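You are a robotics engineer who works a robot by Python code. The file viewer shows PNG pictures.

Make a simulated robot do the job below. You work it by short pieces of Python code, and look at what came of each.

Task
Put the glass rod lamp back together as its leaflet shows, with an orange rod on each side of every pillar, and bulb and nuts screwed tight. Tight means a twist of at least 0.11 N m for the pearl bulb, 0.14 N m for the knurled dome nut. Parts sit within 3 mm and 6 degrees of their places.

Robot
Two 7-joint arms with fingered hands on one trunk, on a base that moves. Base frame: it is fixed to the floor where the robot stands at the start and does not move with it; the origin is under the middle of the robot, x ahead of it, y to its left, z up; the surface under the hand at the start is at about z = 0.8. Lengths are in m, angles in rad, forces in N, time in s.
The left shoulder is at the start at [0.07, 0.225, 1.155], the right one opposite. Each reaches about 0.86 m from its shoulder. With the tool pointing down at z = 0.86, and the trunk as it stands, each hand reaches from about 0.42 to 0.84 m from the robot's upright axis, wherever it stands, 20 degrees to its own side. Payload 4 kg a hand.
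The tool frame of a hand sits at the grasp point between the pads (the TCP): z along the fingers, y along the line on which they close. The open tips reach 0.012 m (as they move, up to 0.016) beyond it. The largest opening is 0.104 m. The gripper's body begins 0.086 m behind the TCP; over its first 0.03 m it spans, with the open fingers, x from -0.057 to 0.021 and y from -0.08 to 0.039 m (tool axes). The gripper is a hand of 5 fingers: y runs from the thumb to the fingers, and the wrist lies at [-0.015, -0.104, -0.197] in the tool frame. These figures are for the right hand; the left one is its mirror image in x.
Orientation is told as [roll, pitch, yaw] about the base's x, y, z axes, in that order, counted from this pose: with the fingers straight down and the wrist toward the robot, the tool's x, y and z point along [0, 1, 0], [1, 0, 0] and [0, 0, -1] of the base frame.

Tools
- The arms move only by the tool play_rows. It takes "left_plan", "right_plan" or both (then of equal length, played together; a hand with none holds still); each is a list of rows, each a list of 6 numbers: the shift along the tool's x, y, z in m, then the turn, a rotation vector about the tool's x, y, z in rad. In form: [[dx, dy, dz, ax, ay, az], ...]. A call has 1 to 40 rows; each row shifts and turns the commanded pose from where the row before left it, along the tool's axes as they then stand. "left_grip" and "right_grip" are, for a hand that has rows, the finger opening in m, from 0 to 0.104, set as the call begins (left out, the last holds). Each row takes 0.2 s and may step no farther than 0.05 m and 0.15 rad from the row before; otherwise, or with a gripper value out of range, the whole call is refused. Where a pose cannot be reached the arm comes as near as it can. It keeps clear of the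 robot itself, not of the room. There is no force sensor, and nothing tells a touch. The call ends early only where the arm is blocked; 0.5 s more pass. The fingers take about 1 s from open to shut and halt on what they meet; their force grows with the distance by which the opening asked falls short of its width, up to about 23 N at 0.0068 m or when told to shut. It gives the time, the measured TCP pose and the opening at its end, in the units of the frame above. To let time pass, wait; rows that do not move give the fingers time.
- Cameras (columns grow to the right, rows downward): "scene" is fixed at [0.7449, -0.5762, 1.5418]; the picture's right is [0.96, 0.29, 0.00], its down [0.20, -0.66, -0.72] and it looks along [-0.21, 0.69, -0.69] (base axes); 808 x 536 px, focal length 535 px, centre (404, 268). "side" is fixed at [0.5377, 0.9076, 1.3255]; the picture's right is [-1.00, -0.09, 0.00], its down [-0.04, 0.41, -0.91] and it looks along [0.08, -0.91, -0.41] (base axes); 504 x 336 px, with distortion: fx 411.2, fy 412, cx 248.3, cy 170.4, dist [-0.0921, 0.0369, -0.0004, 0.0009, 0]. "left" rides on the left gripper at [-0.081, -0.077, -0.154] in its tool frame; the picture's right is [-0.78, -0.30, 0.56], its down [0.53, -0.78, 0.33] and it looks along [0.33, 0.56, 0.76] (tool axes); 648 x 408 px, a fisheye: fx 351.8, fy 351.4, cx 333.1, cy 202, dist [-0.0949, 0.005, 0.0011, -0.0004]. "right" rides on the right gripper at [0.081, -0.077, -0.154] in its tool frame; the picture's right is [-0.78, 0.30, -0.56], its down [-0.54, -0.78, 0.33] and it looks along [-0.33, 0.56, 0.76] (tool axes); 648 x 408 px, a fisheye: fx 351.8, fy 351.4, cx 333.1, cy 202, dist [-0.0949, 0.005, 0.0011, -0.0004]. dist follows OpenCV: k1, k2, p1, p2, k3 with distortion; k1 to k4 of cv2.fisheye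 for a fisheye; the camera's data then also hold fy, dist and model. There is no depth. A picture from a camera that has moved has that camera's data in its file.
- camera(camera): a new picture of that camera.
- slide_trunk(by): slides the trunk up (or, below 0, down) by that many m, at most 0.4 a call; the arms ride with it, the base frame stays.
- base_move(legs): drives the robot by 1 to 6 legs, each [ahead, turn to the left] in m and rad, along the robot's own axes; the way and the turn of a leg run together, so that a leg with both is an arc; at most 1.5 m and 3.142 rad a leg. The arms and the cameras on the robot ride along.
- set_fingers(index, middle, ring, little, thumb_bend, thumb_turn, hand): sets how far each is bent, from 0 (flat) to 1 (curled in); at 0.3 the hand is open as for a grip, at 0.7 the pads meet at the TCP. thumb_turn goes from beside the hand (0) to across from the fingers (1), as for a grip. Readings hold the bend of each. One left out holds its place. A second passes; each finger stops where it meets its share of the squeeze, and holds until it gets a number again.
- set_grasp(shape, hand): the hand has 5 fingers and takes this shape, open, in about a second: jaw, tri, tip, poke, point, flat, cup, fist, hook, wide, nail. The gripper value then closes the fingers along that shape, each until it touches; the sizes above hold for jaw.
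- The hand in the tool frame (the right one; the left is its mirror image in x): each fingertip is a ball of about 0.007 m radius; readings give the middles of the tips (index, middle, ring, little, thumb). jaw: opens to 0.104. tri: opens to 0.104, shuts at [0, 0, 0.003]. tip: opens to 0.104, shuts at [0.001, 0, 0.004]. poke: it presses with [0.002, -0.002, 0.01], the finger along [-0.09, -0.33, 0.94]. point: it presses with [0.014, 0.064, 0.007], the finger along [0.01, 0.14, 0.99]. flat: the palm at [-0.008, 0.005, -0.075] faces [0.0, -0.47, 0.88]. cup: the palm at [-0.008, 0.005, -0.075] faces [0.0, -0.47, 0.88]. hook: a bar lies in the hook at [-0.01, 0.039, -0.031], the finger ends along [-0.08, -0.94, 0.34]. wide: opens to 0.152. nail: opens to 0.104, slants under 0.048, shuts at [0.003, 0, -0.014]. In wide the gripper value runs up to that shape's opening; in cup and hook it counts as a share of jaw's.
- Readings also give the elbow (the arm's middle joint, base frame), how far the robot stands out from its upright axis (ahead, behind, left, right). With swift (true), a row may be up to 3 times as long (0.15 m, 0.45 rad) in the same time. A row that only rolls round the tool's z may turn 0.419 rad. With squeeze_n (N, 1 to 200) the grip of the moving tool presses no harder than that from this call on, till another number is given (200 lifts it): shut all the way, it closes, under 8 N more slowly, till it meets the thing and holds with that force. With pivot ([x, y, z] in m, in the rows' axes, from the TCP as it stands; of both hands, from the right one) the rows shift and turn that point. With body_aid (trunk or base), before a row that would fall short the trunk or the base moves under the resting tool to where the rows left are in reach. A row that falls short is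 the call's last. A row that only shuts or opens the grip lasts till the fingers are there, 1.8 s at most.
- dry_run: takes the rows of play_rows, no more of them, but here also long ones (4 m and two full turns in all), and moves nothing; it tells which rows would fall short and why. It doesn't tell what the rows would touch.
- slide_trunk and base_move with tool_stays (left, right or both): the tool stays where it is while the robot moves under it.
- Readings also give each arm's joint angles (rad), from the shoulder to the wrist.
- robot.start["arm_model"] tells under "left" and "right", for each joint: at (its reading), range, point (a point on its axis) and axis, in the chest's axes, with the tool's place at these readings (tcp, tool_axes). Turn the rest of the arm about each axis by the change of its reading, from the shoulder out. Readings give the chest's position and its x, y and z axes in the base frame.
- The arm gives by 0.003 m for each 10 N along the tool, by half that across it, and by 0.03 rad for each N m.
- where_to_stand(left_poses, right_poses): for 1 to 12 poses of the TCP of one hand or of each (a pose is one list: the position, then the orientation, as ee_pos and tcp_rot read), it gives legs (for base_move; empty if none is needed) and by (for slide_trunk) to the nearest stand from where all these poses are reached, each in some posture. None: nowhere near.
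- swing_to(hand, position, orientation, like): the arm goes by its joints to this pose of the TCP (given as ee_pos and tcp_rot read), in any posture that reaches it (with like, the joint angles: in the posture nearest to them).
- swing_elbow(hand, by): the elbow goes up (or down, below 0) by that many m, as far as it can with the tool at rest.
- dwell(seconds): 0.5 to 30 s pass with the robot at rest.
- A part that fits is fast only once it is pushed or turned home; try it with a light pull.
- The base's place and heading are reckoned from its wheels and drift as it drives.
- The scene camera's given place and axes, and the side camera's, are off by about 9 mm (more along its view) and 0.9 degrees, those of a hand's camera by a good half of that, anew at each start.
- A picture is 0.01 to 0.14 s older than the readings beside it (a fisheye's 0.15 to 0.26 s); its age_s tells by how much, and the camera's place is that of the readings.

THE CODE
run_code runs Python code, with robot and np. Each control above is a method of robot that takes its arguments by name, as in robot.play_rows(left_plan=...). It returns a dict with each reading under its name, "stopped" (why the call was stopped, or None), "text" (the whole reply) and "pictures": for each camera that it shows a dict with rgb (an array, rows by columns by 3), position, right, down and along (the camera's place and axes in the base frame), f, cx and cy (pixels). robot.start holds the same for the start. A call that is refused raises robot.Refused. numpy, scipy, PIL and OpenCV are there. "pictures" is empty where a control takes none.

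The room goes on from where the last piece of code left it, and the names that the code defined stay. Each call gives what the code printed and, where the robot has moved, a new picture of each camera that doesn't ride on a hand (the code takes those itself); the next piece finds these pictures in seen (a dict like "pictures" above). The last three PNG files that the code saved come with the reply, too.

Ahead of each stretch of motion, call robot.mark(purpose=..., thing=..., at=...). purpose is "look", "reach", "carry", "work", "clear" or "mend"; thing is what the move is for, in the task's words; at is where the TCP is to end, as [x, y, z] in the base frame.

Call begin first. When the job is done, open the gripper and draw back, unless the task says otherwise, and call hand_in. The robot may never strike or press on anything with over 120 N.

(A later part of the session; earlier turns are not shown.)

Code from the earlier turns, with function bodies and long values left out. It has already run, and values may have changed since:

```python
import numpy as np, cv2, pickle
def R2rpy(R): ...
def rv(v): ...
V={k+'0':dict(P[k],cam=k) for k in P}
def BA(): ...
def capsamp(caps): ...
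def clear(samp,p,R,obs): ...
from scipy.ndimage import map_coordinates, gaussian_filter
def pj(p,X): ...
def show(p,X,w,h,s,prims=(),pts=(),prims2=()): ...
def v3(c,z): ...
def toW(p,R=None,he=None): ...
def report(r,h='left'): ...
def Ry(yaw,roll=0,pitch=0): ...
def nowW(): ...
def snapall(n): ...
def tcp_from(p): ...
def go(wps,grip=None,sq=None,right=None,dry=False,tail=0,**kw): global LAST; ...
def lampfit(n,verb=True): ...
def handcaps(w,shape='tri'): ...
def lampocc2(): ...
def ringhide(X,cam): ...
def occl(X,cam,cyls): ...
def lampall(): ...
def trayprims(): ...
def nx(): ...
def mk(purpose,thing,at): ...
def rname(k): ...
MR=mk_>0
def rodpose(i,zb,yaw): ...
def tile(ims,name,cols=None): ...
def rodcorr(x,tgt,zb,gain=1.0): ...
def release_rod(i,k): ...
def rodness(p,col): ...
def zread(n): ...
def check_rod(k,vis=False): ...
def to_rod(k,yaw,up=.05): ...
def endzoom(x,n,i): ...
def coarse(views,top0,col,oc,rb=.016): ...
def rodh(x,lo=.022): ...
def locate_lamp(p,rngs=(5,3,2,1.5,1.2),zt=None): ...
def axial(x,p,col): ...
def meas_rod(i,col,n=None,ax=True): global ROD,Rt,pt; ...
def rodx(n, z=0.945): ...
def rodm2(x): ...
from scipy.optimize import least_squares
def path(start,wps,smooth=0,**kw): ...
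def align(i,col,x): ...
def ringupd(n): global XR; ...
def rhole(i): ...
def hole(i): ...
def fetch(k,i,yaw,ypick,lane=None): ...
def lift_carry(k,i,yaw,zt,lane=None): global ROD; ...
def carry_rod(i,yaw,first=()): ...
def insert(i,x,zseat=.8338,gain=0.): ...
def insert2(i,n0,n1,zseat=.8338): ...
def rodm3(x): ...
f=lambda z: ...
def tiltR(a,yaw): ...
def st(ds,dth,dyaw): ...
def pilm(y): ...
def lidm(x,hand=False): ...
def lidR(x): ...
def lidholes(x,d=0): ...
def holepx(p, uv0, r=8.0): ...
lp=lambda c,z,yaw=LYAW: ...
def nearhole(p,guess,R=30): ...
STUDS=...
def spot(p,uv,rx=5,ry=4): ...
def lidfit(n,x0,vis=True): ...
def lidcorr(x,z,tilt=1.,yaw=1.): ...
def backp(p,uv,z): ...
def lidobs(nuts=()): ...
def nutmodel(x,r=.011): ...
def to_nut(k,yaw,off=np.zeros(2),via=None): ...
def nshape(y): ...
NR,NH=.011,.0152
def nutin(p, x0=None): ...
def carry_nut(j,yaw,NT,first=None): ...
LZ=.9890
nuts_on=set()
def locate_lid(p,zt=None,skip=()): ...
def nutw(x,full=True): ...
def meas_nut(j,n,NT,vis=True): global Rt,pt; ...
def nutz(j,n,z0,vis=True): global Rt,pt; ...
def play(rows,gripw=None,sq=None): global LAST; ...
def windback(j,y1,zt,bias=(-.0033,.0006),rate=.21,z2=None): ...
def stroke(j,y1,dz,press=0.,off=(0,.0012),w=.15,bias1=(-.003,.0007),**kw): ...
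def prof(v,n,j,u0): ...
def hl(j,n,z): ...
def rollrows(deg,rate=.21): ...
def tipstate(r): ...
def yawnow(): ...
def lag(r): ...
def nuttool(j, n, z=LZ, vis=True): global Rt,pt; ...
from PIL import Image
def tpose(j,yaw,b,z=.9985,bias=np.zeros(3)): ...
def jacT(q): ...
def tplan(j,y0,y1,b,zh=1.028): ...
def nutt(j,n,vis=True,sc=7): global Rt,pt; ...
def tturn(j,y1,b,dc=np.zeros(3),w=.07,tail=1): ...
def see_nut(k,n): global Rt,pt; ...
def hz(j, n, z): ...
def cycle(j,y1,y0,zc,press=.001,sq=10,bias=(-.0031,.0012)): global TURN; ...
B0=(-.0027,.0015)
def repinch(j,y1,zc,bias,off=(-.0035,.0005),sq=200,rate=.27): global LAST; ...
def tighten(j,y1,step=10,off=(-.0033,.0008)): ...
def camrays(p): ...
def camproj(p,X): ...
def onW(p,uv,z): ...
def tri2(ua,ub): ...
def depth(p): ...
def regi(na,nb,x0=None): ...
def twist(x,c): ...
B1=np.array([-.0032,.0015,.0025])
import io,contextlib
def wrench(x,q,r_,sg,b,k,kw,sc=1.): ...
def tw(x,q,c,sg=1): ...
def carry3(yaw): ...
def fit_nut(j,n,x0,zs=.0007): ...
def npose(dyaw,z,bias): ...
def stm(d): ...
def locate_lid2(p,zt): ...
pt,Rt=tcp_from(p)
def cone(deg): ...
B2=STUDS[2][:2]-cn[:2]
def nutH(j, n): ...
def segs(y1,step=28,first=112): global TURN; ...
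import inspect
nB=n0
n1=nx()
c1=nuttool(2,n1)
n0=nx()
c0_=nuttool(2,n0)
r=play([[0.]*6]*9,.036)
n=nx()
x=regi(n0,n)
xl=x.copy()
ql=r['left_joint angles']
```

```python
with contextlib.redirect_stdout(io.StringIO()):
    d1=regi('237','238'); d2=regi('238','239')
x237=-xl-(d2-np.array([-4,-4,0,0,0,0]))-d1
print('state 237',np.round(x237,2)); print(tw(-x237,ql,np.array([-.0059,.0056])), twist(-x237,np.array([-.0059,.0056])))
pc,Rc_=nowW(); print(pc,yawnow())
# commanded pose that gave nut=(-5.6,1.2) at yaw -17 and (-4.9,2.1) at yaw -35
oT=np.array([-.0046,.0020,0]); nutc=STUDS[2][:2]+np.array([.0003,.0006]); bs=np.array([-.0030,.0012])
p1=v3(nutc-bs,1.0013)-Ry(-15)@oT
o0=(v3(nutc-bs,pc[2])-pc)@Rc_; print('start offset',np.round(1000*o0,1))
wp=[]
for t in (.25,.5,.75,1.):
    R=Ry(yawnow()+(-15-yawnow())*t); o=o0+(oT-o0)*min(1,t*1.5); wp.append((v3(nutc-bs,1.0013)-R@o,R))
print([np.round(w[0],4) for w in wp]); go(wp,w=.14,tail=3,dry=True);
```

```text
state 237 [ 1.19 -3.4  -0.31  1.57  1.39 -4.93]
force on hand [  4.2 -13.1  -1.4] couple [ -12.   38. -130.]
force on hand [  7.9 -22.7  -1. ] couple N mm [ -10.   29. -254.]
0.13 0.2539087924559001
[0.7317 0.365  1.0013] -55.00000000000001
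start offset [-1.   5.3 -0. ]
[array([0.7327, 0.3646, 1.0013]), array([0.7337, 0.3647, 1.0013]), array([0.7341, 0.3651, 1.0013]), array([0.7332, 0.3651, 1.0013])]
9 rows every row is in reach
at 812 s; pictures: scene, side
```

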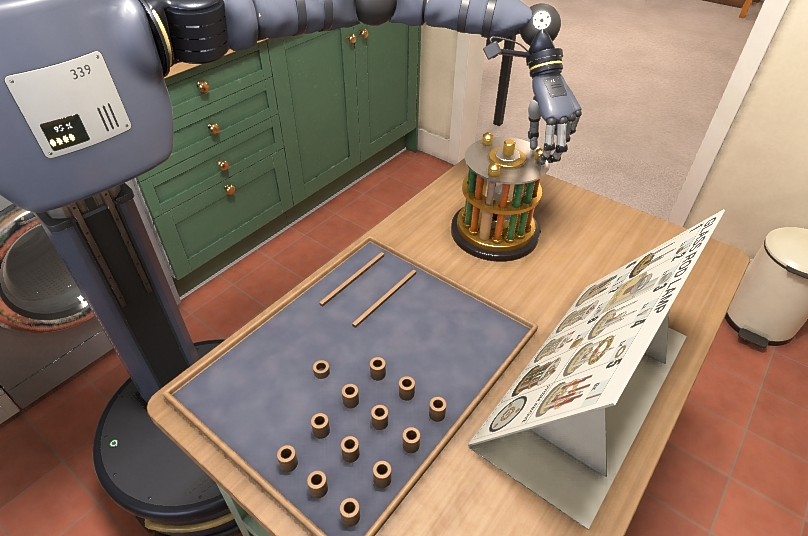

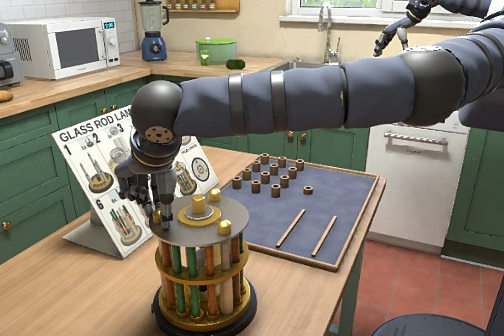

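```python
def patchshift(a,b,uv,h):
    ga,gb=[cv2.GaussianBlur(np.log(p['rgb'].astype(np.float32).mean(2)+12),(0,0),.8) for p in (a,b)]
    yy,xx=np.mgrid[-h:h+1,-h:h+1]; m=xx**2+yy**2<=h*h; X=xx[m]+uv[0]; Y=yy[m]+uv[1]
    ia=map_coordinates(ga,[Y,X],order=3)
    f=lambda d:map_coordinates(gb,[Y+d[1],X+d[0]],order=3)-ia-d[2]
    s=least_squares(f,np.zeros(3),loss='cauchy',f_scale=.03,diff_step=None,jac=lambda d:np.array([(f(d+e)-f(d-e))/.1 for e in .05*np.eye(3)]).T); return s.x[:2],np.median(np.abs(f(s.x)))
def wristW(n):
    p=V['left'+n]; p['mask']=MR; pt_,Rt_=tcp_from(p); return pt_+Rt_@np.array([.015,-.104,-.197]),Rt_
EV2=[('192','193',[1.642,1.286,-1.81,0.704,2.206,-1.902,-2.248],(-3.7,5.3)),('197','198',[1.58,1.453,-1.685,1.223,2.236,-1.265,-1.328],(-6.8,4.7)),('199','200',[1.58,1.453,-1.685,1.223,2.236,-1.265,-1.328],(-5.5,4)),
     ('223','224',[1.471,1.548,-1.597,1.459,1.18,-0.904,0.696],(-7.1,-.6)),('229','230',[1.44,1.548,-1.571,1.307,1.667,-0.796,-0.106],(-4.9,4.6)),('233','234',[1.408,1.482,-1.531,1.105,2.011,-0.911,-0.682],(-9.1,5.1)),
     ('236','235',[1.407,1.485,-1.531,1.112,2.004,-0.909,-0.674],(-6.1,5.1)),('239','240',ql,(-3.6,8.2))]
ims=[]
for a,b,q,c in EV2:
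    W_,Rt_=wristW(a); A=[];y=[]
    for v,h in (('scene',13),('side',19)):
        p=V[v+a]; uv=pj(p,W_[None])[0]; Jp=np.array([(pj(p,(W_+1e-3*Rt_[:,i])[None])[0]-uv) for i in range(3)]).T
        if min(uv)<h: print(a,v,'out of picture',uv); continue
        d,res=patchshift(p,V[v+b],uv-.5,h); A.append(Jp); y.append(d); ims.append(show(p,W_,60,60,3))
    if len(A)==2:
        s=np.linalg.lstsq(np.vstack(A),np.concatenate(y),rcond=None); print(a,b,'wrist moved (tool axes)',np.round(s[0],2),'px',np.round(np.concatenate(y),2),'resid',np.round(np.sqrt(s[1]),2))
    with contextlib.redirect_stdout(io.StringIO()): x=regi(a,b)
    J=jacT(q); F,M=wrench(x,q,np.r_[c,3.3],1,0,5000,1e6); w6=np.r_[F,M+np.cross(np.r_[c,3.3]*1e-3,F)]; dj=-J@np.diag([1/5000]*4+[1e-6]*3)@J.T@w6
    print('     hand',np.round(x,2),' model joint part at wrist',np.round(1000*(dj[:3]+np.cross(dj[3:],[.015,-.104,-.197])),2),'rot',np.round(1000*dj[3:],2),'F',np.round(F,1),'M',np.round(1000*M))
Image.fromarray(np.vstack([np.hstack([np.asarray(i_) for i_ in ims[k:k+7]]) for k in (0,len(ims)-7)])).save('a.png')
```

```text
192 193 wrist moved (tool axes) [ 0.53  2.43 -0.28] px [-0.77  0.25  1.25 -0.81] resid [0.19]
     hand [ 0.53  3.56 -0.42 -2.52 -0.11  5.35]  model joint part at wrist [ 0.77  0.5  -0.01] rot [-0.13  0.07  1.98] F [  0.3 -20.4   1.3] M [   5.    0. -186.]
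197 198 wrist moved (tool axes) [-1.69  2.99 -1.12] px [-1.   -0.07  1.24 -1.43] resid [0.18]
     hand [-2.98  3.71 -1.44 -0.64 -3.27  7.31]  model joint part at wrist [ 0.05  1.32 -0.06] rot [-0.3   0.07  3.25] F [ 18.1 -15.9   4.5] M [ -62.   21. -158.]
199 200 wrist moved (tool axes) [-0.89  2.24 -0.95] px [-0.56 -0.11  0.63 -1.15] resid [0.17]
     hand [-0.98  4.13 -0.82 -1.28 -0.8   1.74]  model joint part at wrist [ 0.14  1.35 -0.26] rot [-0.62  0.56  3.1 ] F [  6.1 -18.    1.7] M [-44.  16. -29.]
223 224 wrist moved (tool axes) [-2.14 -2.21  0.57] px [-1.39  0.73  1.52 -0.  ] resid [0.07]
     hand [-2.22 -1.59  0.09 -3.93  0.45  6.56]  model joint part at wrist [-0.73 -0.05  0.11] rot [ 0.3  -0.07  1.94] F [8.5 9.6 0.2] M [173. -47. -91.]
229 230 wrist moved (tool axes) [-1.33  1.36 -0.06] px [ 0.3   0.35 -0.54 -0.39] resid [0.09]
     hand [-2.01  1.65 -0.08 -1.17 -1.71  2.5 ]  model joint part at wrist [-0.68  0.5  -0.15] rot [-0.66 -0.38  1.86] F [ 7.1 -7.  -0.5] M [ -4.  24. -23.]
233 234 wrist moved (tool axes) [-1.81  2.64 -0.28] px [ 0.35  0.48 -0.47 -0.92] resid [0.11]
     hand [-3.08  3.05 -0.37 -0.79 -1.3   6.48]  model joint part at wrist [-0.86  1.26 -0.12] rot [-1.04 -0.41  3.27] F [ 12.  -10.9   0.5] M [ -47.  -14. -145.]
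236 235 wrist moved (tool axes) [0.03 2.19 0.12] px [ 0.88  0.42 -1.26 -0.19] resid [0.03]
     hand [-1.29  3.19 -0.38 -1.61 -0.    3.17]  model joint part at wrist [-0.57  0.93 -0.25] rot [-1.29 -0.22  2.19] F [  3.  -13.5  -0. ] M [ -34.  -17. -100.]
239 240 wrist moved (tool axes) [-1.55  4.52  0.  ] px [ 0.11  1.   -0.33 -1.19] resid [0.45]
     hand [-2.93  2.23  0.84  8.81 -1.73  8.1 ]  model joint part at wrist [-0.31  1.22  0.27] rot [ 0.12 -0.51  2.73] F [14.9 -7.2 -1.9] M [-298.   -2.  -82.]
at 812 s; pictures: a.png
```

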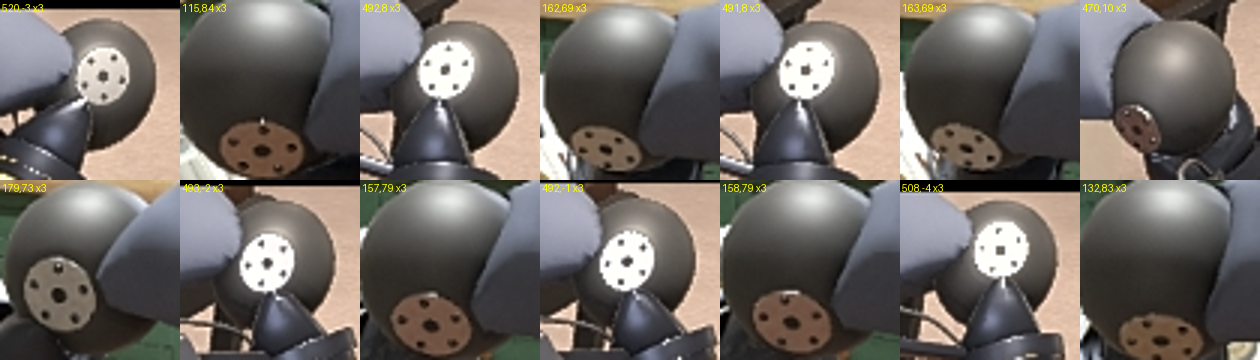

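```python
mk('work','knurled dome nut',v3(STUDS[2][:2],1.003))
pc,Rc_=nowW(); oT=np.array([-.0057,.0015,0]); y0=yawnow(); wp=[]
for t in (.25,.5,.75,1.):
    R=Ry(y0+(-15-y0)*t); o=o0+(oT-o0)*min(1,t*1.5); wp.append((v3(nutc-bs,1.0011)-R@o,R))
r=go(wp,w=.14,tail=3,grip=.031,sq=200)
nO=nx(); snapall(nO); c=nuttool(2,nO)
```

```text
t=813.4 stop=None left W=[0.7322 0.3685 1.001 ] rpy=[ -0.   -0.  -14.6] w=0.0304 err=[-1.8  2.5 -0.1 -0.2 -0.   6.7] q=[1.361, 1.545, -1.489, 1.306, 1.63, -0.801, -0.051]
nut off stud [-0.4  0.4] axis in tool [-6.3  1.4  2.3] bias [-3.4  1.6  0.2] tips [[-7.8, 22.2, 4.0], [9.6, 23.0, 3.8], [0.7, -23.4, 3.0]] ang [ -4.  36. 164.] dist [20.9 26.8 25.7] yaw -14.48 -15.0
at 813 s; pictures: scene, side, h.png
```

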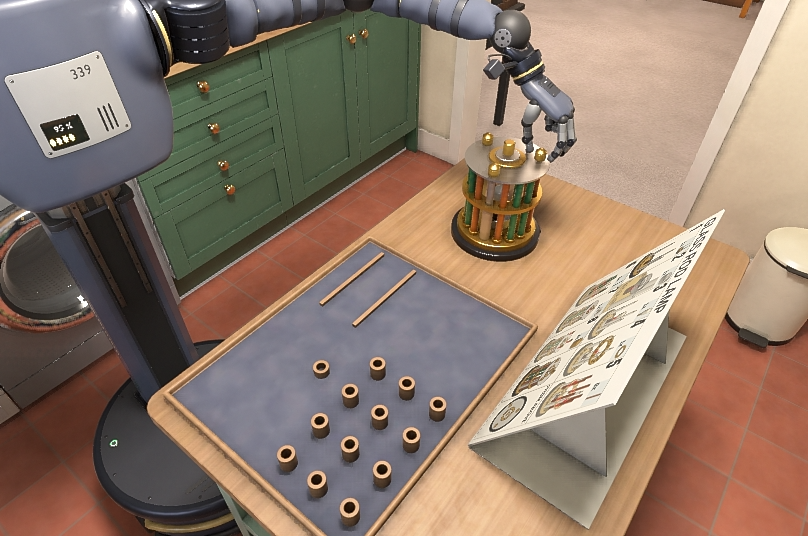

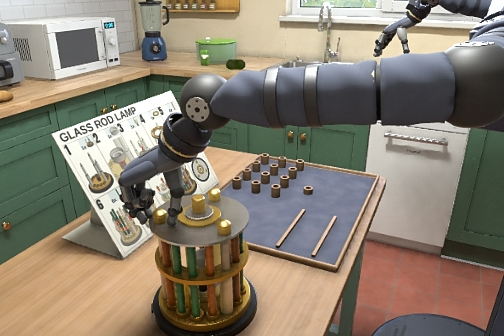

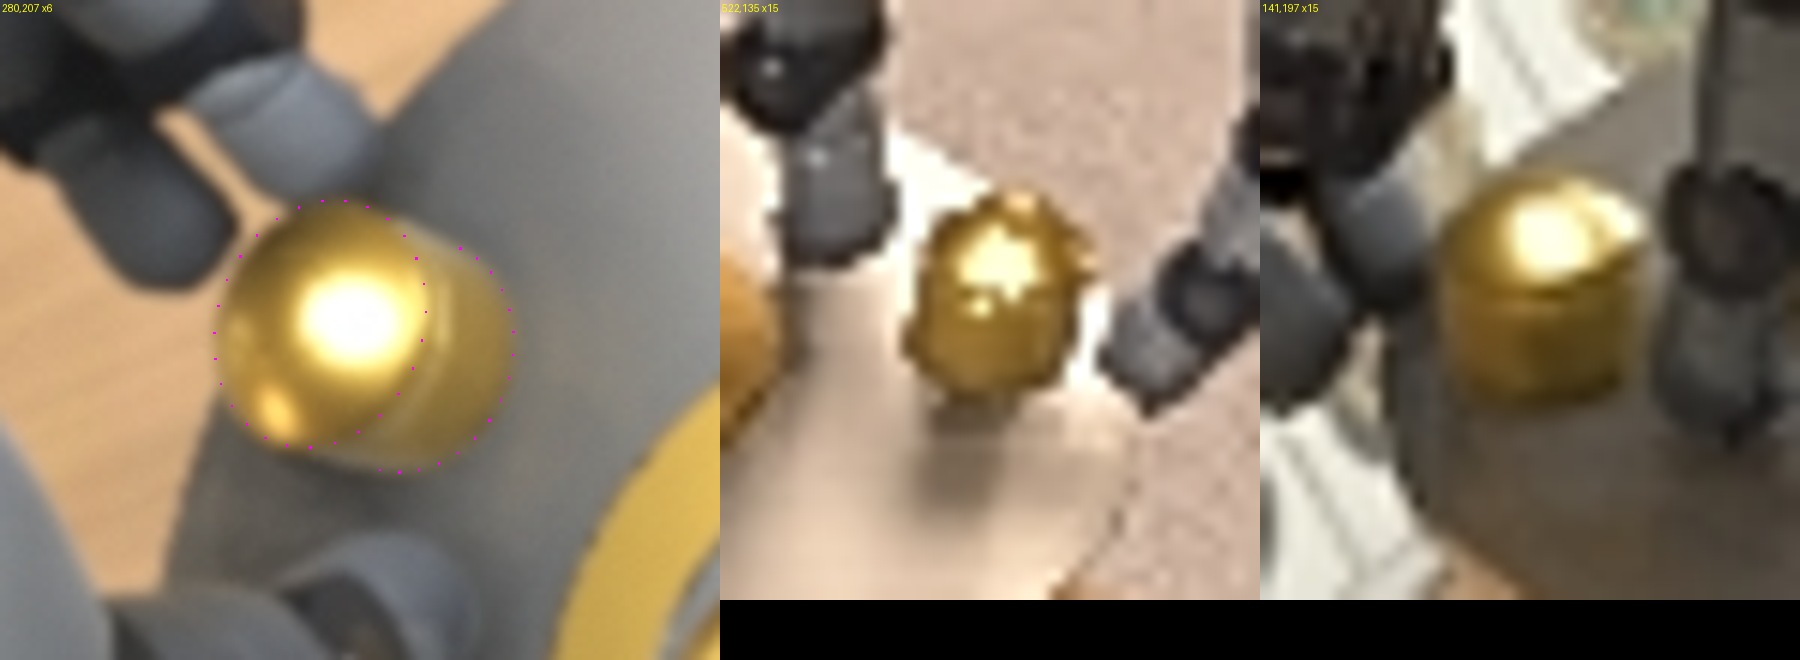

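```python
r=play([[-.0009,0.,-.0004,0.,0.,0.]]+[[0.]*6]*2)
nO=nx(); snapall(nO); c=nuttool(2,nO,vis=False)
r=robot.set_fingers(index=.79,thumb_bend=.79,hand='left'); LAST=r; report(r); print(tipstate(r), r['left_bend'])
n1=nx(); snapall(n1); c1=nuttool(2,n1); x=regi(nO,n1); print(tw(x,r['left_joint angles'],c1,-1))
```

```text
t=814.1 stop=None left W=[0.7315 0.3671 1.0021] rpy=[ -0.   -0.  -14.7] w=0.0302 err=[-2.2  2.   0.6 -0.2 -0.   4.7] q=[1.363, 1.546, -1.487, 1.311, 1.625, -0.805, -0.045]
nut off stud [-0.4  0.5] axis in tool [-4.5  1.9  3.4] bias [-4.2  1.   0.9] tips [[-7.8, 22.2, 4.0], [9.6, 23.0, 3.8], [0.7, -23.4, 3.0]] ang [ -9.  34. 168.] dist [20.5 25.4 25.9] yaw -14.55 -15.0
t=815.3 stop=None left W=[0.7286 0.3676 1.0025] rpy=[ -0.    0.2 -14.7] w=0.0146 err=[-5.1  2.5  1.   0.6  2.9  5.7] q=[1.361, 1.55, -1.489, 1.316, 1.621, -0.805, -0.04]
[[-7.4, 19.5, 5.1], [9.6, 23.0, 3.8], [-0.2, -10.1, 3.1]] [0.6, 0.58, 0.95, 0.96, 0.68, 1.0]
nut off stud [-0.1  0.8] axis in tool [-5.5  5.   3.1] bias [-6.7  3.   0.6] tips [[-7.4, 19.5, 5.1], [9.6, 23.0, 3.8], [-0.2, -10.1, 3.1]] ang [ -8.  40. 161.] dist [14.6 23.5 16. ] yaw -14.38 -15.0
242 243 hand moved (tool axes) mm [ 1.04 -3.27  0.18] mrad [ 1.96  0.33 -2.38] [11215  9010 14705     0  9261] res 0.0056
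force on hand [  1.5 -16.9  -1. ] couple [ -30.   -7. -119.]
0.119
at 815 s; pictures: scene, side, h.png
```

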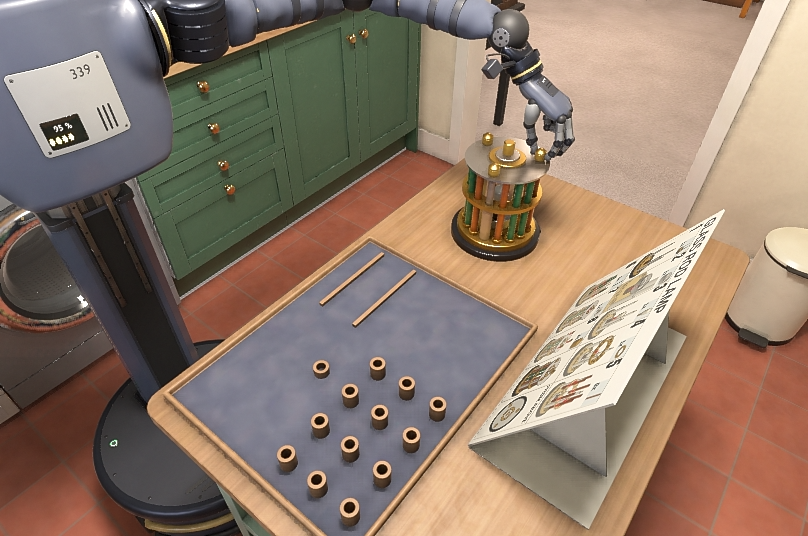

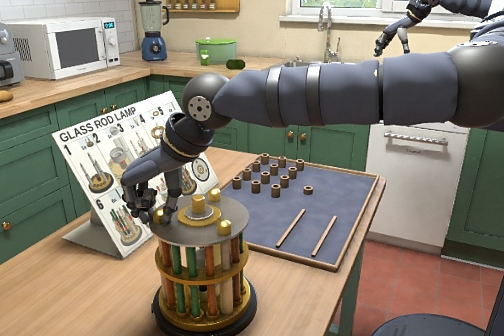

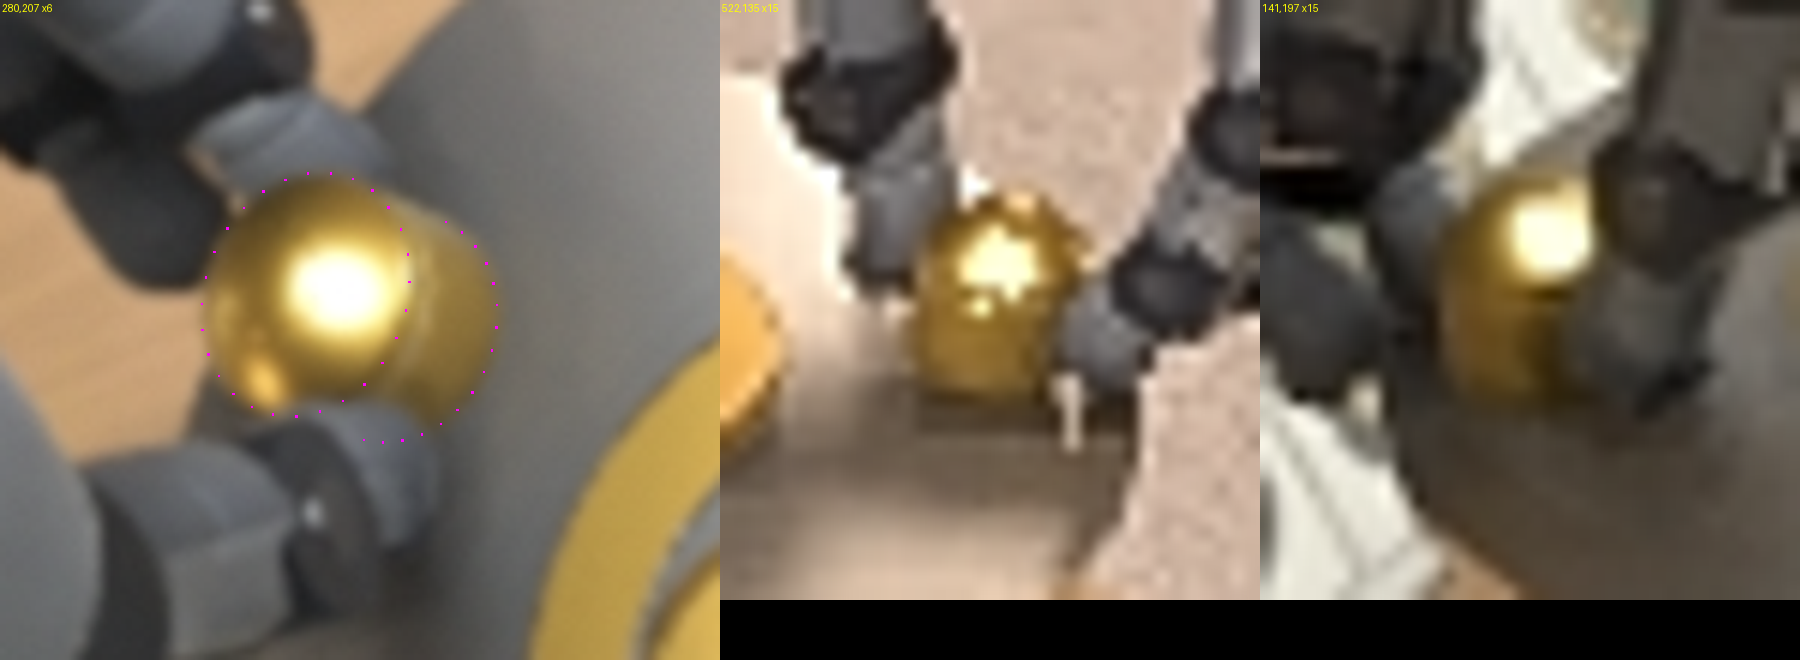

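```python
def pivrows(az,dx,dy,ax,o):
    rows=[]; o=np.r_[o,.0033]
    for a,x_,y_,b in zip(az,dx,dy,ax):
        w=np.array([b,0,a]); t=o-rv(w)@o+np.array([x_,y_,0])*1e-3; rows.append([float(v) for v in np.r_[t,w]]); o=o-np.array([x_,y_,0])*1e-3
    return rows
rows=pivrows([.03,.06,.065,.065,.04],[0,-.3,-.6,-.6,-.4],[-1.6,-1.6,0,0,0],[-.006,-.006,0,0,0],(-.0045,.0019))
r=play(rows+[[0.]*6]*4); print(tipstate(r))
n0=nx(); snapall(n0); c0_=nuttool(2,n0)
```

```text
t=817.1 stop=None left W=[0.7285 0.3712 1.0019] rpy=[  0.4  -1.1 -29.1] w=0.014 err=[-2.7  6.3  0.4 -0.  -8.5 14.8] q=[1.339, 1.532, -1.471, 1.204, 1.913, -0.838, -0.513]
[[-6.1, 20.4, 4.6], [9.6, 23.0, 3.8], [-1.0, -7.5, 2.3]]
nut off stud [0.3 0.6] axis in tool [-6.2  7.5  2.7] bias [-3.9  5.4  0.1] tips [[-6.1, 20.4, 4.6], [9.6, 23.0, 3.8], [-1.0, -7.5, 2.3]] ang [  0.  45. 161.] dist [12.9 22.2 15.8] yaw -28.92 -29.9
at 817 s; pictures: scene, side, h.png
```

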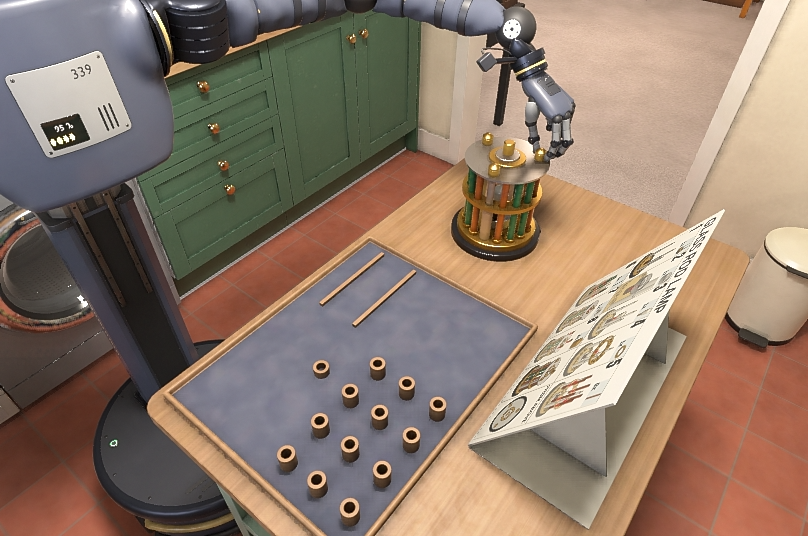

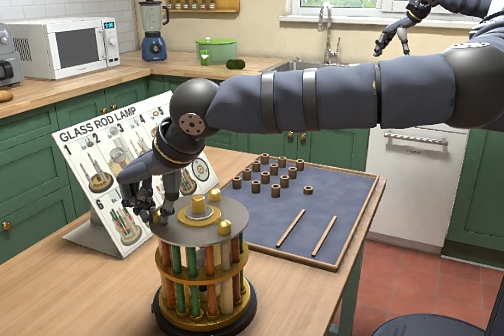

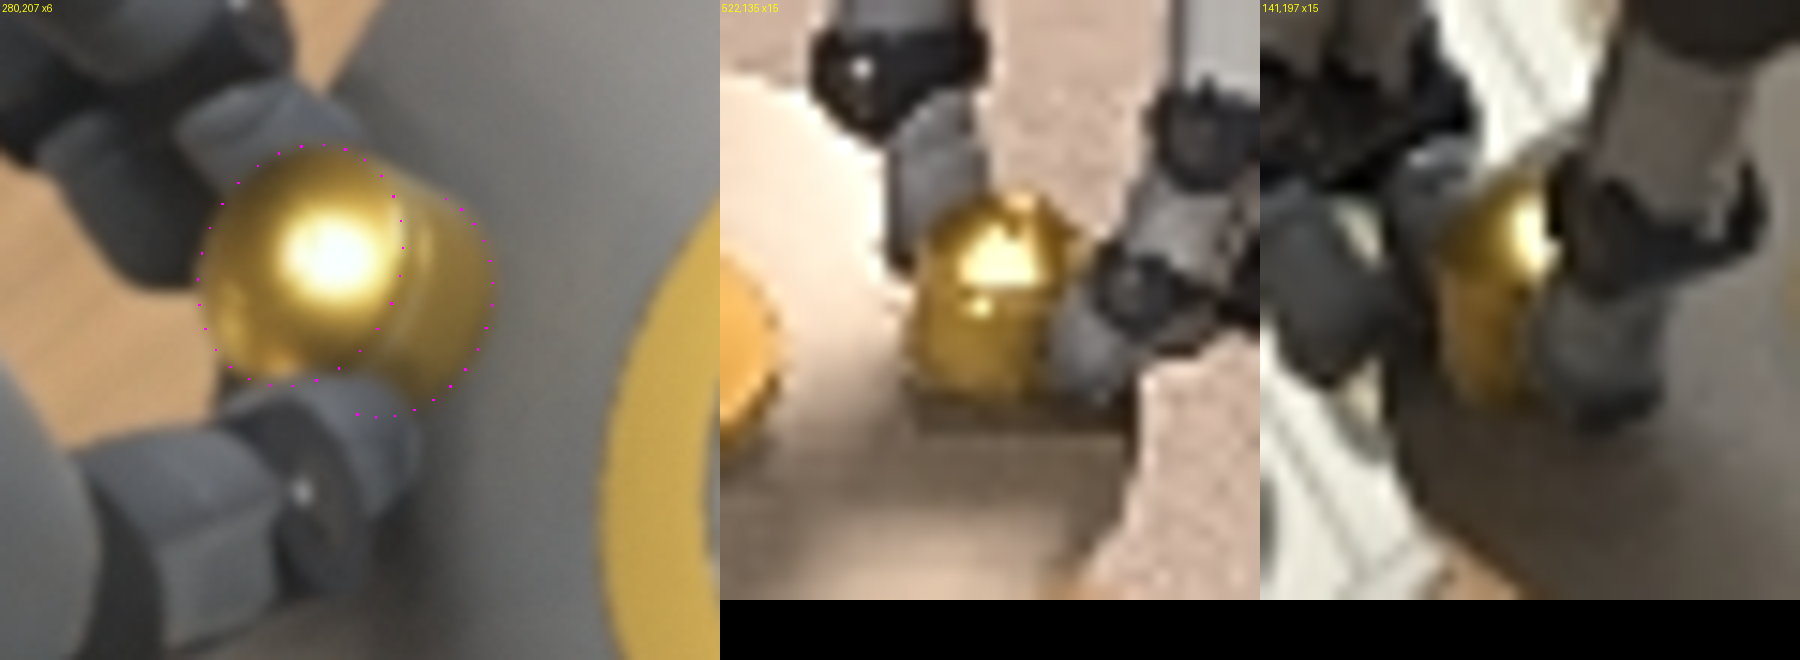

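```python
rows=pivrows([.04,.065,.065,.04],[0,0,0,0],[-.4,-.4,0,0],[0,0,0,0],(-.0026,.0051))
r=play(rows+[[0.]*6]*3); print(tipstate(r))
n0=nx(); snapall(n0); c0_=nuttool(2,n0)
```

```text
t=818.6 stop=None left W=[0.7311 0.3721 1.0023] rpy=[  0.5  -0.9 -40.9] w=0.0138 err=[-0.6  6.1  0.8  0.  -5.7 17.8] q=[1.328, 1.473, -1.44, 1.056, 2.077, -0.97, -0.848]
[[-6.1, 20.4, 4.6], [9.6, 23.0, 3.8], [-3.0, -7.7, 2.6]]
nut off stud [0.5 0.3] axis in tool [-7.2  7.8  2.8] bias [-1.9  5.6  0.3] tips [[-6.1, 20.4, 4.6], [9.6, 23.0, 3.8], [-3.0, -7.7, 2.6]] ang [  5.  48. 165.] dist [12.7 22.7 16. ] yaw -40.77 -41.93
at 819 s; pictures: scene, side, h.png
```

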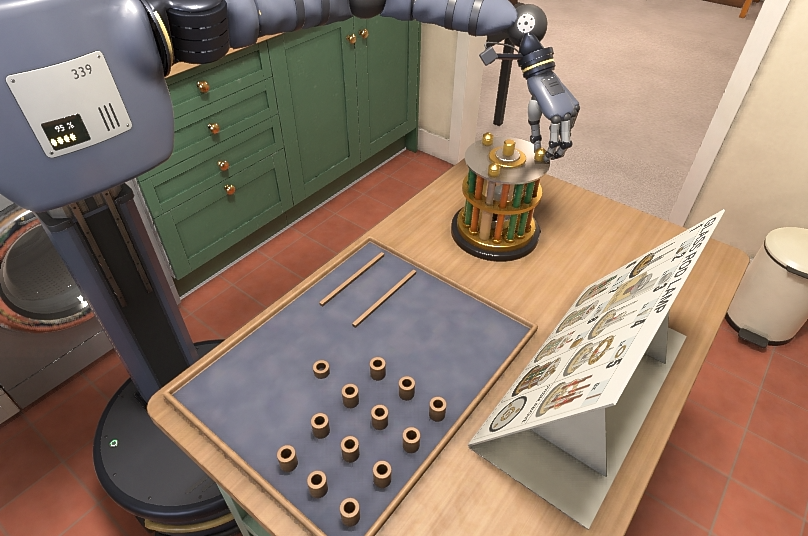

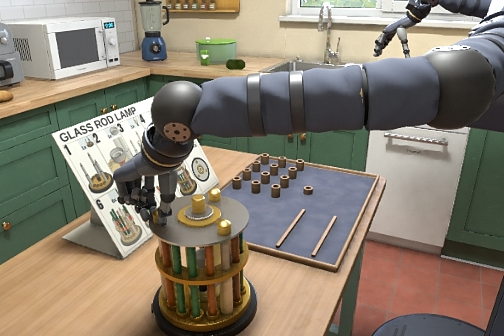

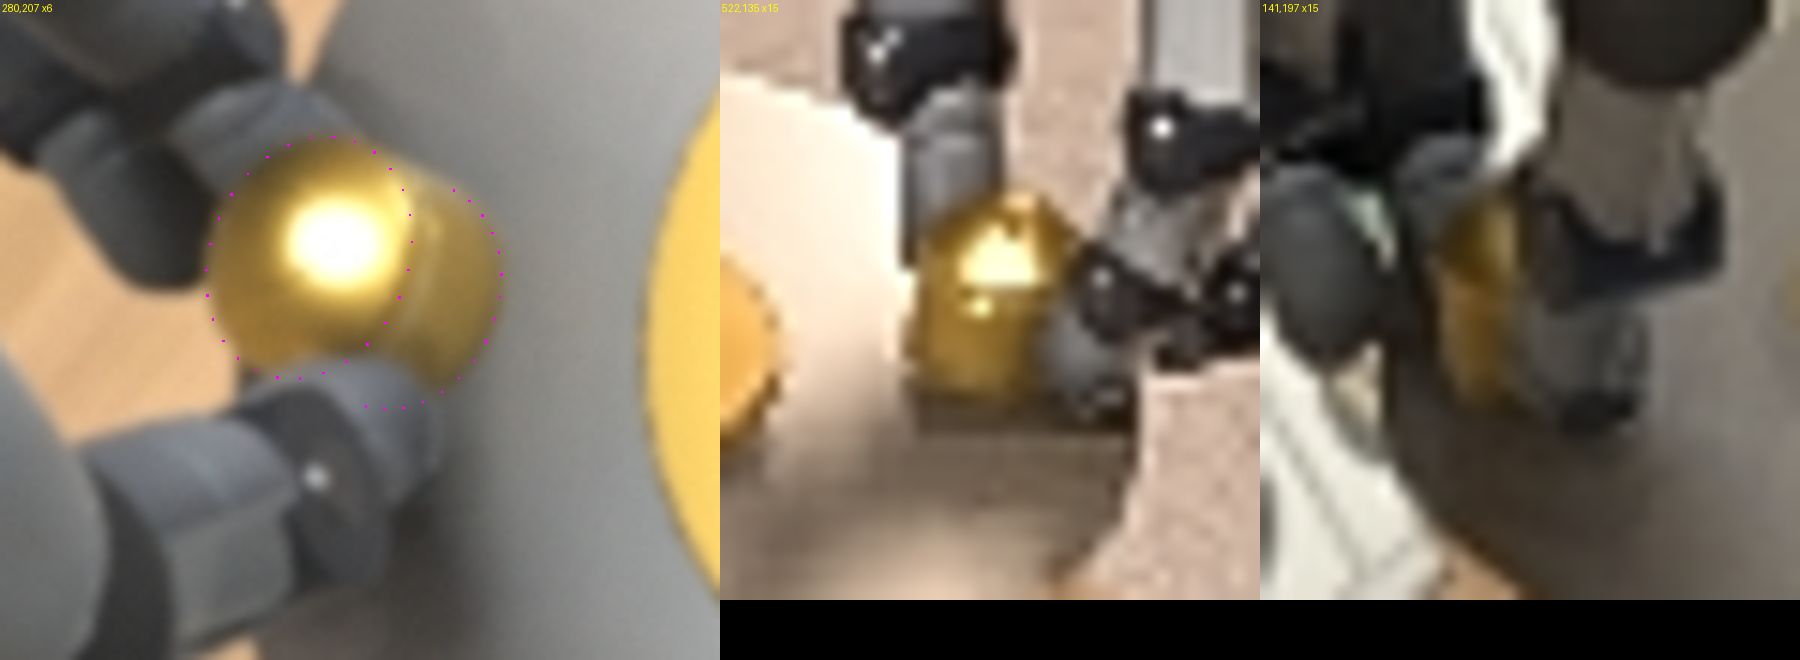

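```python
mk('clear','knurled dome nut',nowW()[0])
r=play([[0.]*6]*7,.036); n=nx(); snapall(n); x=regi(n0,n); print('twist',tw(x,r['left_joint angles'],c0_), twist(x,c0_)); c=nuttool(2,n); lampfit(n)
xl=x.copy(); ql=r['left_joint angles']; cl=c0_.copy()
```

```text
t=821.0 stop=None left W=[0.7297 0.3685 1.0027] rpy=[  0.5  -0.6 -41.7] w=0.0367 err=[-2.1  2.5  1.2  2.6 -1.4  4.7] q=[1.328, 1.471, -1.438, 1.059, 2.079, -0.976, -0.855]
245 246 hand moved (tool axes) mm [-3.96  1.26 -0.52] mrad [ 1.07 -1.96 11.97] [17934  9387 19406     0 13193] res 0.006
force on hand [19.5 -1.2  2.3] couple [ -63.  -33. -159.]
force on hand [26.4 -8.4  1.7] couple N mm [ -74.  -26. -254.]
twist 0.159 0.25407101122519615
nut off stud [0.7 0.1] axis in tool [-3.4  6.8  3.3] bias [-3.4  1.9  0.8] tips [[-8.9, 25.0, 4.3], [8.4, 24.4, 3.7], [-0.1, -25.9, 2.8]] ang [-17.  34. 174.] dist [19.  21.2 32.9] yaw -41.46 -41.93
lamp moved by [-0.5 -0.6] mm -0.64 deg
at 821 s; pictures: scene, side, h.png
```

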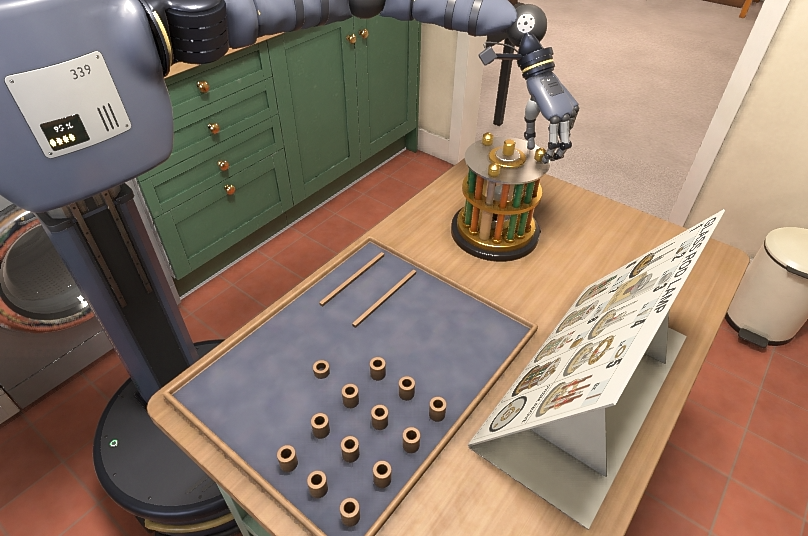

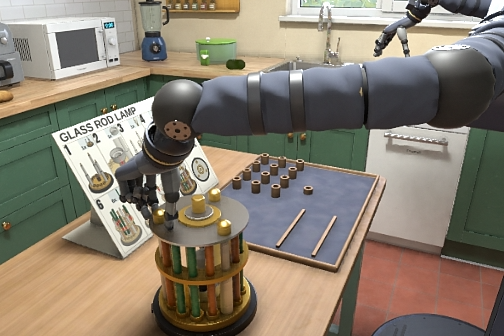

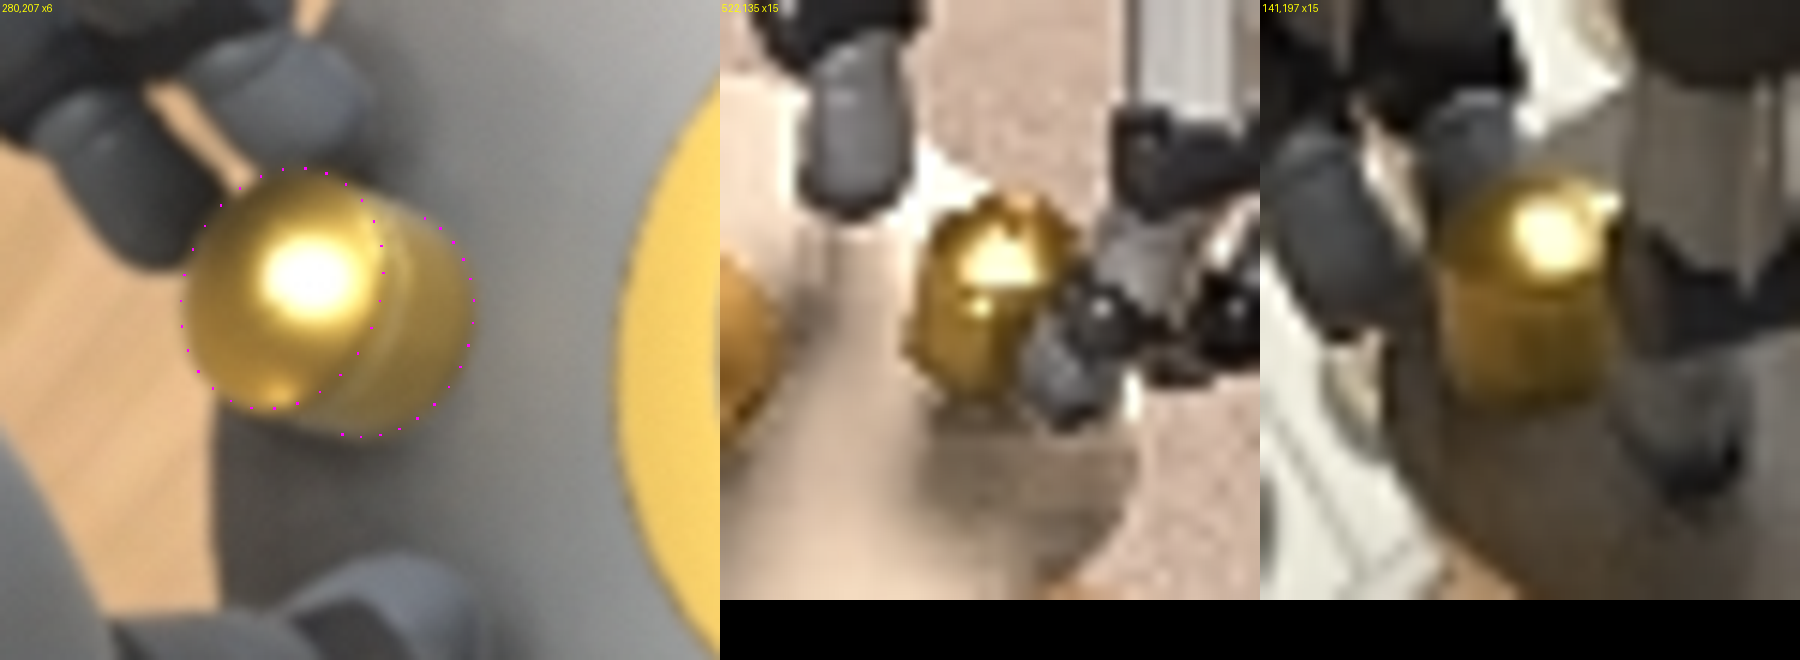

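```python
nuts_on.add(2)
print(STUDS, LZ, NR, NH); cen=np.mean([s[:2] for s in STUDS],0); print(cen,[ (round(np.degrees(np.arctan2(*(cen-s[:2])[::-1]))),round(1000*np.linalg.norm(cen-s[:2]),1)) for s in STUDS])
for k in ('181','190','193'):
    print(k); nuttool(0,k,vis=False)
```

```text
[[0.6227 0.3861 1.001 ]
 [0.6547 0.28   1.001 ]
 [0.7306 0.3607 1.001 ]] 0.989 0.011 0.0152
[0.6693 0.3423] [(-43, np.float64(64.0)), (77, np.float64(64.0)), (-163, np.float64(64.0))]
181
nut off stud [-0.7  0.7] axis in tool [-2.7  1.5  4.4] bias [-108.3   23.7    1.9] tips [[-8.9, 25.0, 4.3], [8.4, 24.4, 3.7], [-0.1, -25.9, 2.8]] ang [-15.  26. 175.] dist [24.3 25.5 27.5] yaw -54.95 -41.93
190
nut off stud [-1.6  1.3] axis in tool [-3.5  2.2  3.6] bias [-106.7   22.7    1.2] tips [[-8.9, 25.0, 4.3], [8.4, 24.4, 3.7], [-0.1, -25.9, 2.8]] ang [-13.  28. 173.] dist [23.5 25.2 28.3] yaw -104.96 -41.93
193
nut off stud [-0.8 -0.4] axis in tool [-4.2  1.9  3.9] bias [-105.3   19.     1.5] tips [[-8.9, 25.0, 4.3], [8.4, 24.4, 3.7], [-0.1, -25.9, 2.8]] ang [-12.  29. 172.] dist [23.6 25.8 28.1] yaw -124.6 -41.93
at 821 s; pictures: none, as the robot has not moved
```

```python
print(B0,B1,B2); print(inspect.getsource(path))
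pc,Rc_=nowW(); YS=6; oT=np.array([-.0047,.0018,0]); nut0=STUDS[0][:2]+np.array([-.0006,.0005]); bs=np.array(B0[:2])
pA=v3(nut0-bs,1.016)-Ry(YS)@oT
wp=[(pc+[0.001,-0.002,.022],Ry(-42)),(v3([.722,.368],1.046),Ry(-37)),(v3([.64,.391],1.048),Ry(-1)),(pA+[0,0,.014],Ry(YS)),(pA,Ry(YS))]
poses=go(wp,v=.022,w=.13,tail=3,dry=True)
samp=capsamp(handcaps(.033)); ob=lidobs((0,1,2))
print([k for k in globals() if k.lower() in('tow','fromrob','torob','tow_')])
```

```text
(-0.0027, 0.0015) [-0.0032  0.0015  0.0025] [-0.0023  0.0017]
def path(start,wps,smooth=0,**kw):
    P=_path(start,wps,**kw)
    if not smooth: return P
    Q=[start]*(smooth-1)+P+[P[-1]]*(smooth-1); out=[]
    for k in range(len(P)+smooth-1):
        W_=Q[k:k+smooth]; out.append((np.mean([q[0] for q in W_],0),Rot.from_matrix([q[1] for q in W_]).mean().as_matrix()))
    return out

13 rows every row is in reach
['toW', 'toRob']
at 821 s; pictures: scene, side
```

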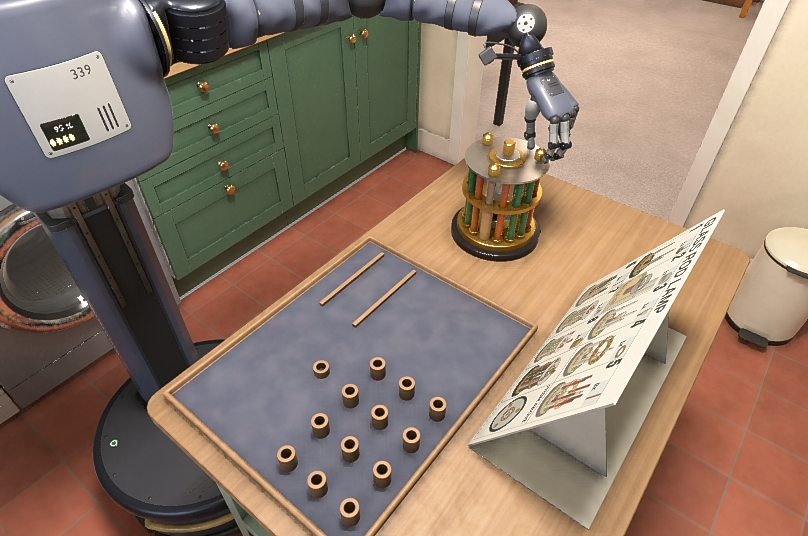

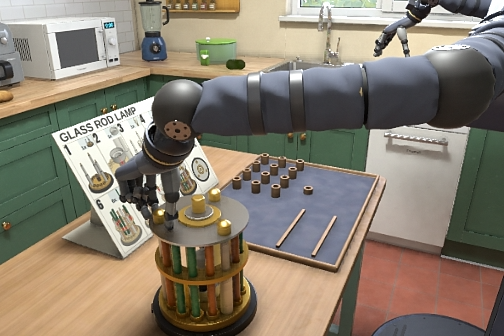

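```python
poses=go(wp,v=.018,w=.12,tail=3,dry=True)
for P_ in poses:
    p_,R_=toW(*P_); print(np.round(p_,4),round(np.degrees(R2rpy(R_)[2])),clear(samp,p_+[-.003,.0015,.001],R_,ob))
for yw in (6,-8,-22):
    p_=v3(nut0,1.0025)-Ry(yw)@oT; print(yw,clear(capsamp(handcaps(.031)),p_,Ry(yw),lidobs((1,2))))
```

```text
15 rows every row is in reach
[0.7321 0.3652 1.0097] -42 (0.0012, 'i3', 'nut')
[0.7303 0.3651 1.0255] -41 (0.0084, 'i3', 'nut')
[0.724  0.3671 1.0391] -38 (0.0203, 'i3', 'nut')
[0.7129 0.3705 1.0457] -33 (0.0267, 'm3', 'nut')
[0.6989 0.3745 1.0466] -27 (0.0279, 'm3', 'nut')
[0.6846 0.3785 1.0469] -21 (0.0252, 'i3', 'knob')
[0.6703 0.3825 1.0473] -14 (0.0219, 'i3', 'knob')
[0.6561 0.3865 1.0476] -8 (0.023, 'i3', 'knob')
[0.6423 0.3896 1.0457] -2 (0.0265, 'i3', 'knob')
[0.6303 0.3902 1.0375] 3 (0.0211, 't3', 'nut')
[0.6228 0.3896 1.0241] 6 (0.009, 'i3', 'nut')
[0.6226 0.3896 1.016 ] 6 (0.0039, 'i3', 'nut')
[0.6226 0.3896 1.016 ] 6 (0.0039, 'i3', 'nut')
[0.6226 0.3896 1.016 ] 6 (0.0039, 'i3', 'nut')
[0.6226 0.3896 1.016 ] 6 (0.0039, 'i3', 'nut')
6 (0.0074, 'i3', 'brass')
-8 (0.0043, 'i3', 'brass')
-22 (0.0025, 'i3', 'brass')
at 821 s; pictures: scene, side
```

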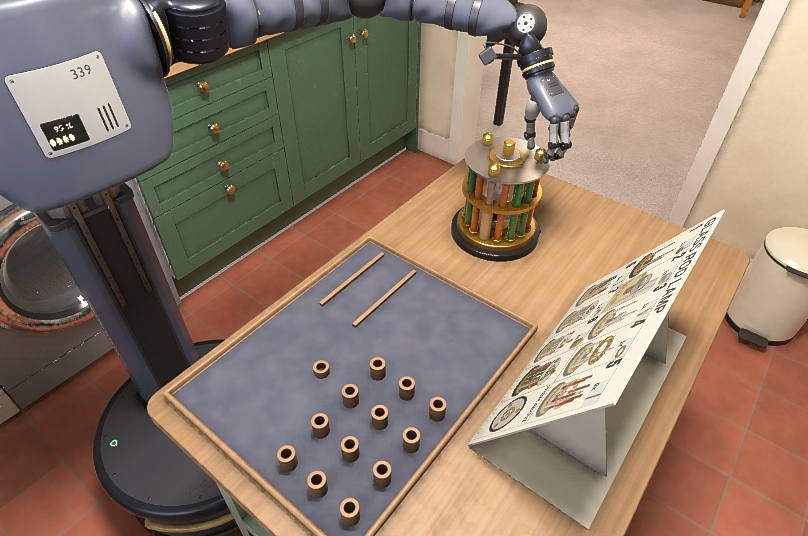

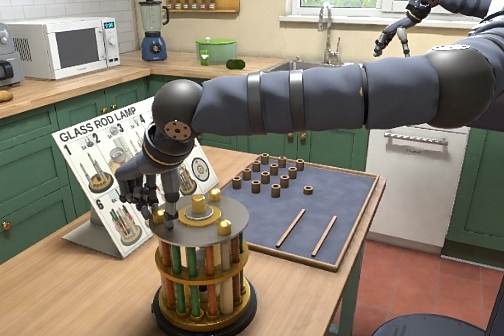

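```python
mk('reach','knurled dome nut',v3(pA[:2],1.002))
r=go(wp,v=.018,w=.12,tail=3)
n=nx(); snapall(n); c=nuttool(0,n); print(pt, nowW()[0])
```

```text
t=824.1 stop=None left W=[0.6202 0.3912 1.0163] rpy=[-0.2 -0.5  6.1] w=0.0366 err=[-2.3  1.6  0.3 -3.3 -9.4  1.1] q=[1.302, 1.904, -1.449, 1.843, 1.225, -0.867, 0.679]
nut off stud [-0.6  1.1] axis in tool [-3.7  3.3 17.9] bias [-4.2  0.9  0.9] tips [[-8.9, 25.0, 4.3], [8.4, 24.4, 3.7], [-0.1, -25.9, 2.8]] ang [-14.  30. 173.] dist [22.4 24.3 29.4] yaw 6.15 6.0
[0.6184 0.3905 1.0169] [0.6226 0.3896 1.016 ]
at 824 s; pictures: scene, side, h.png
```

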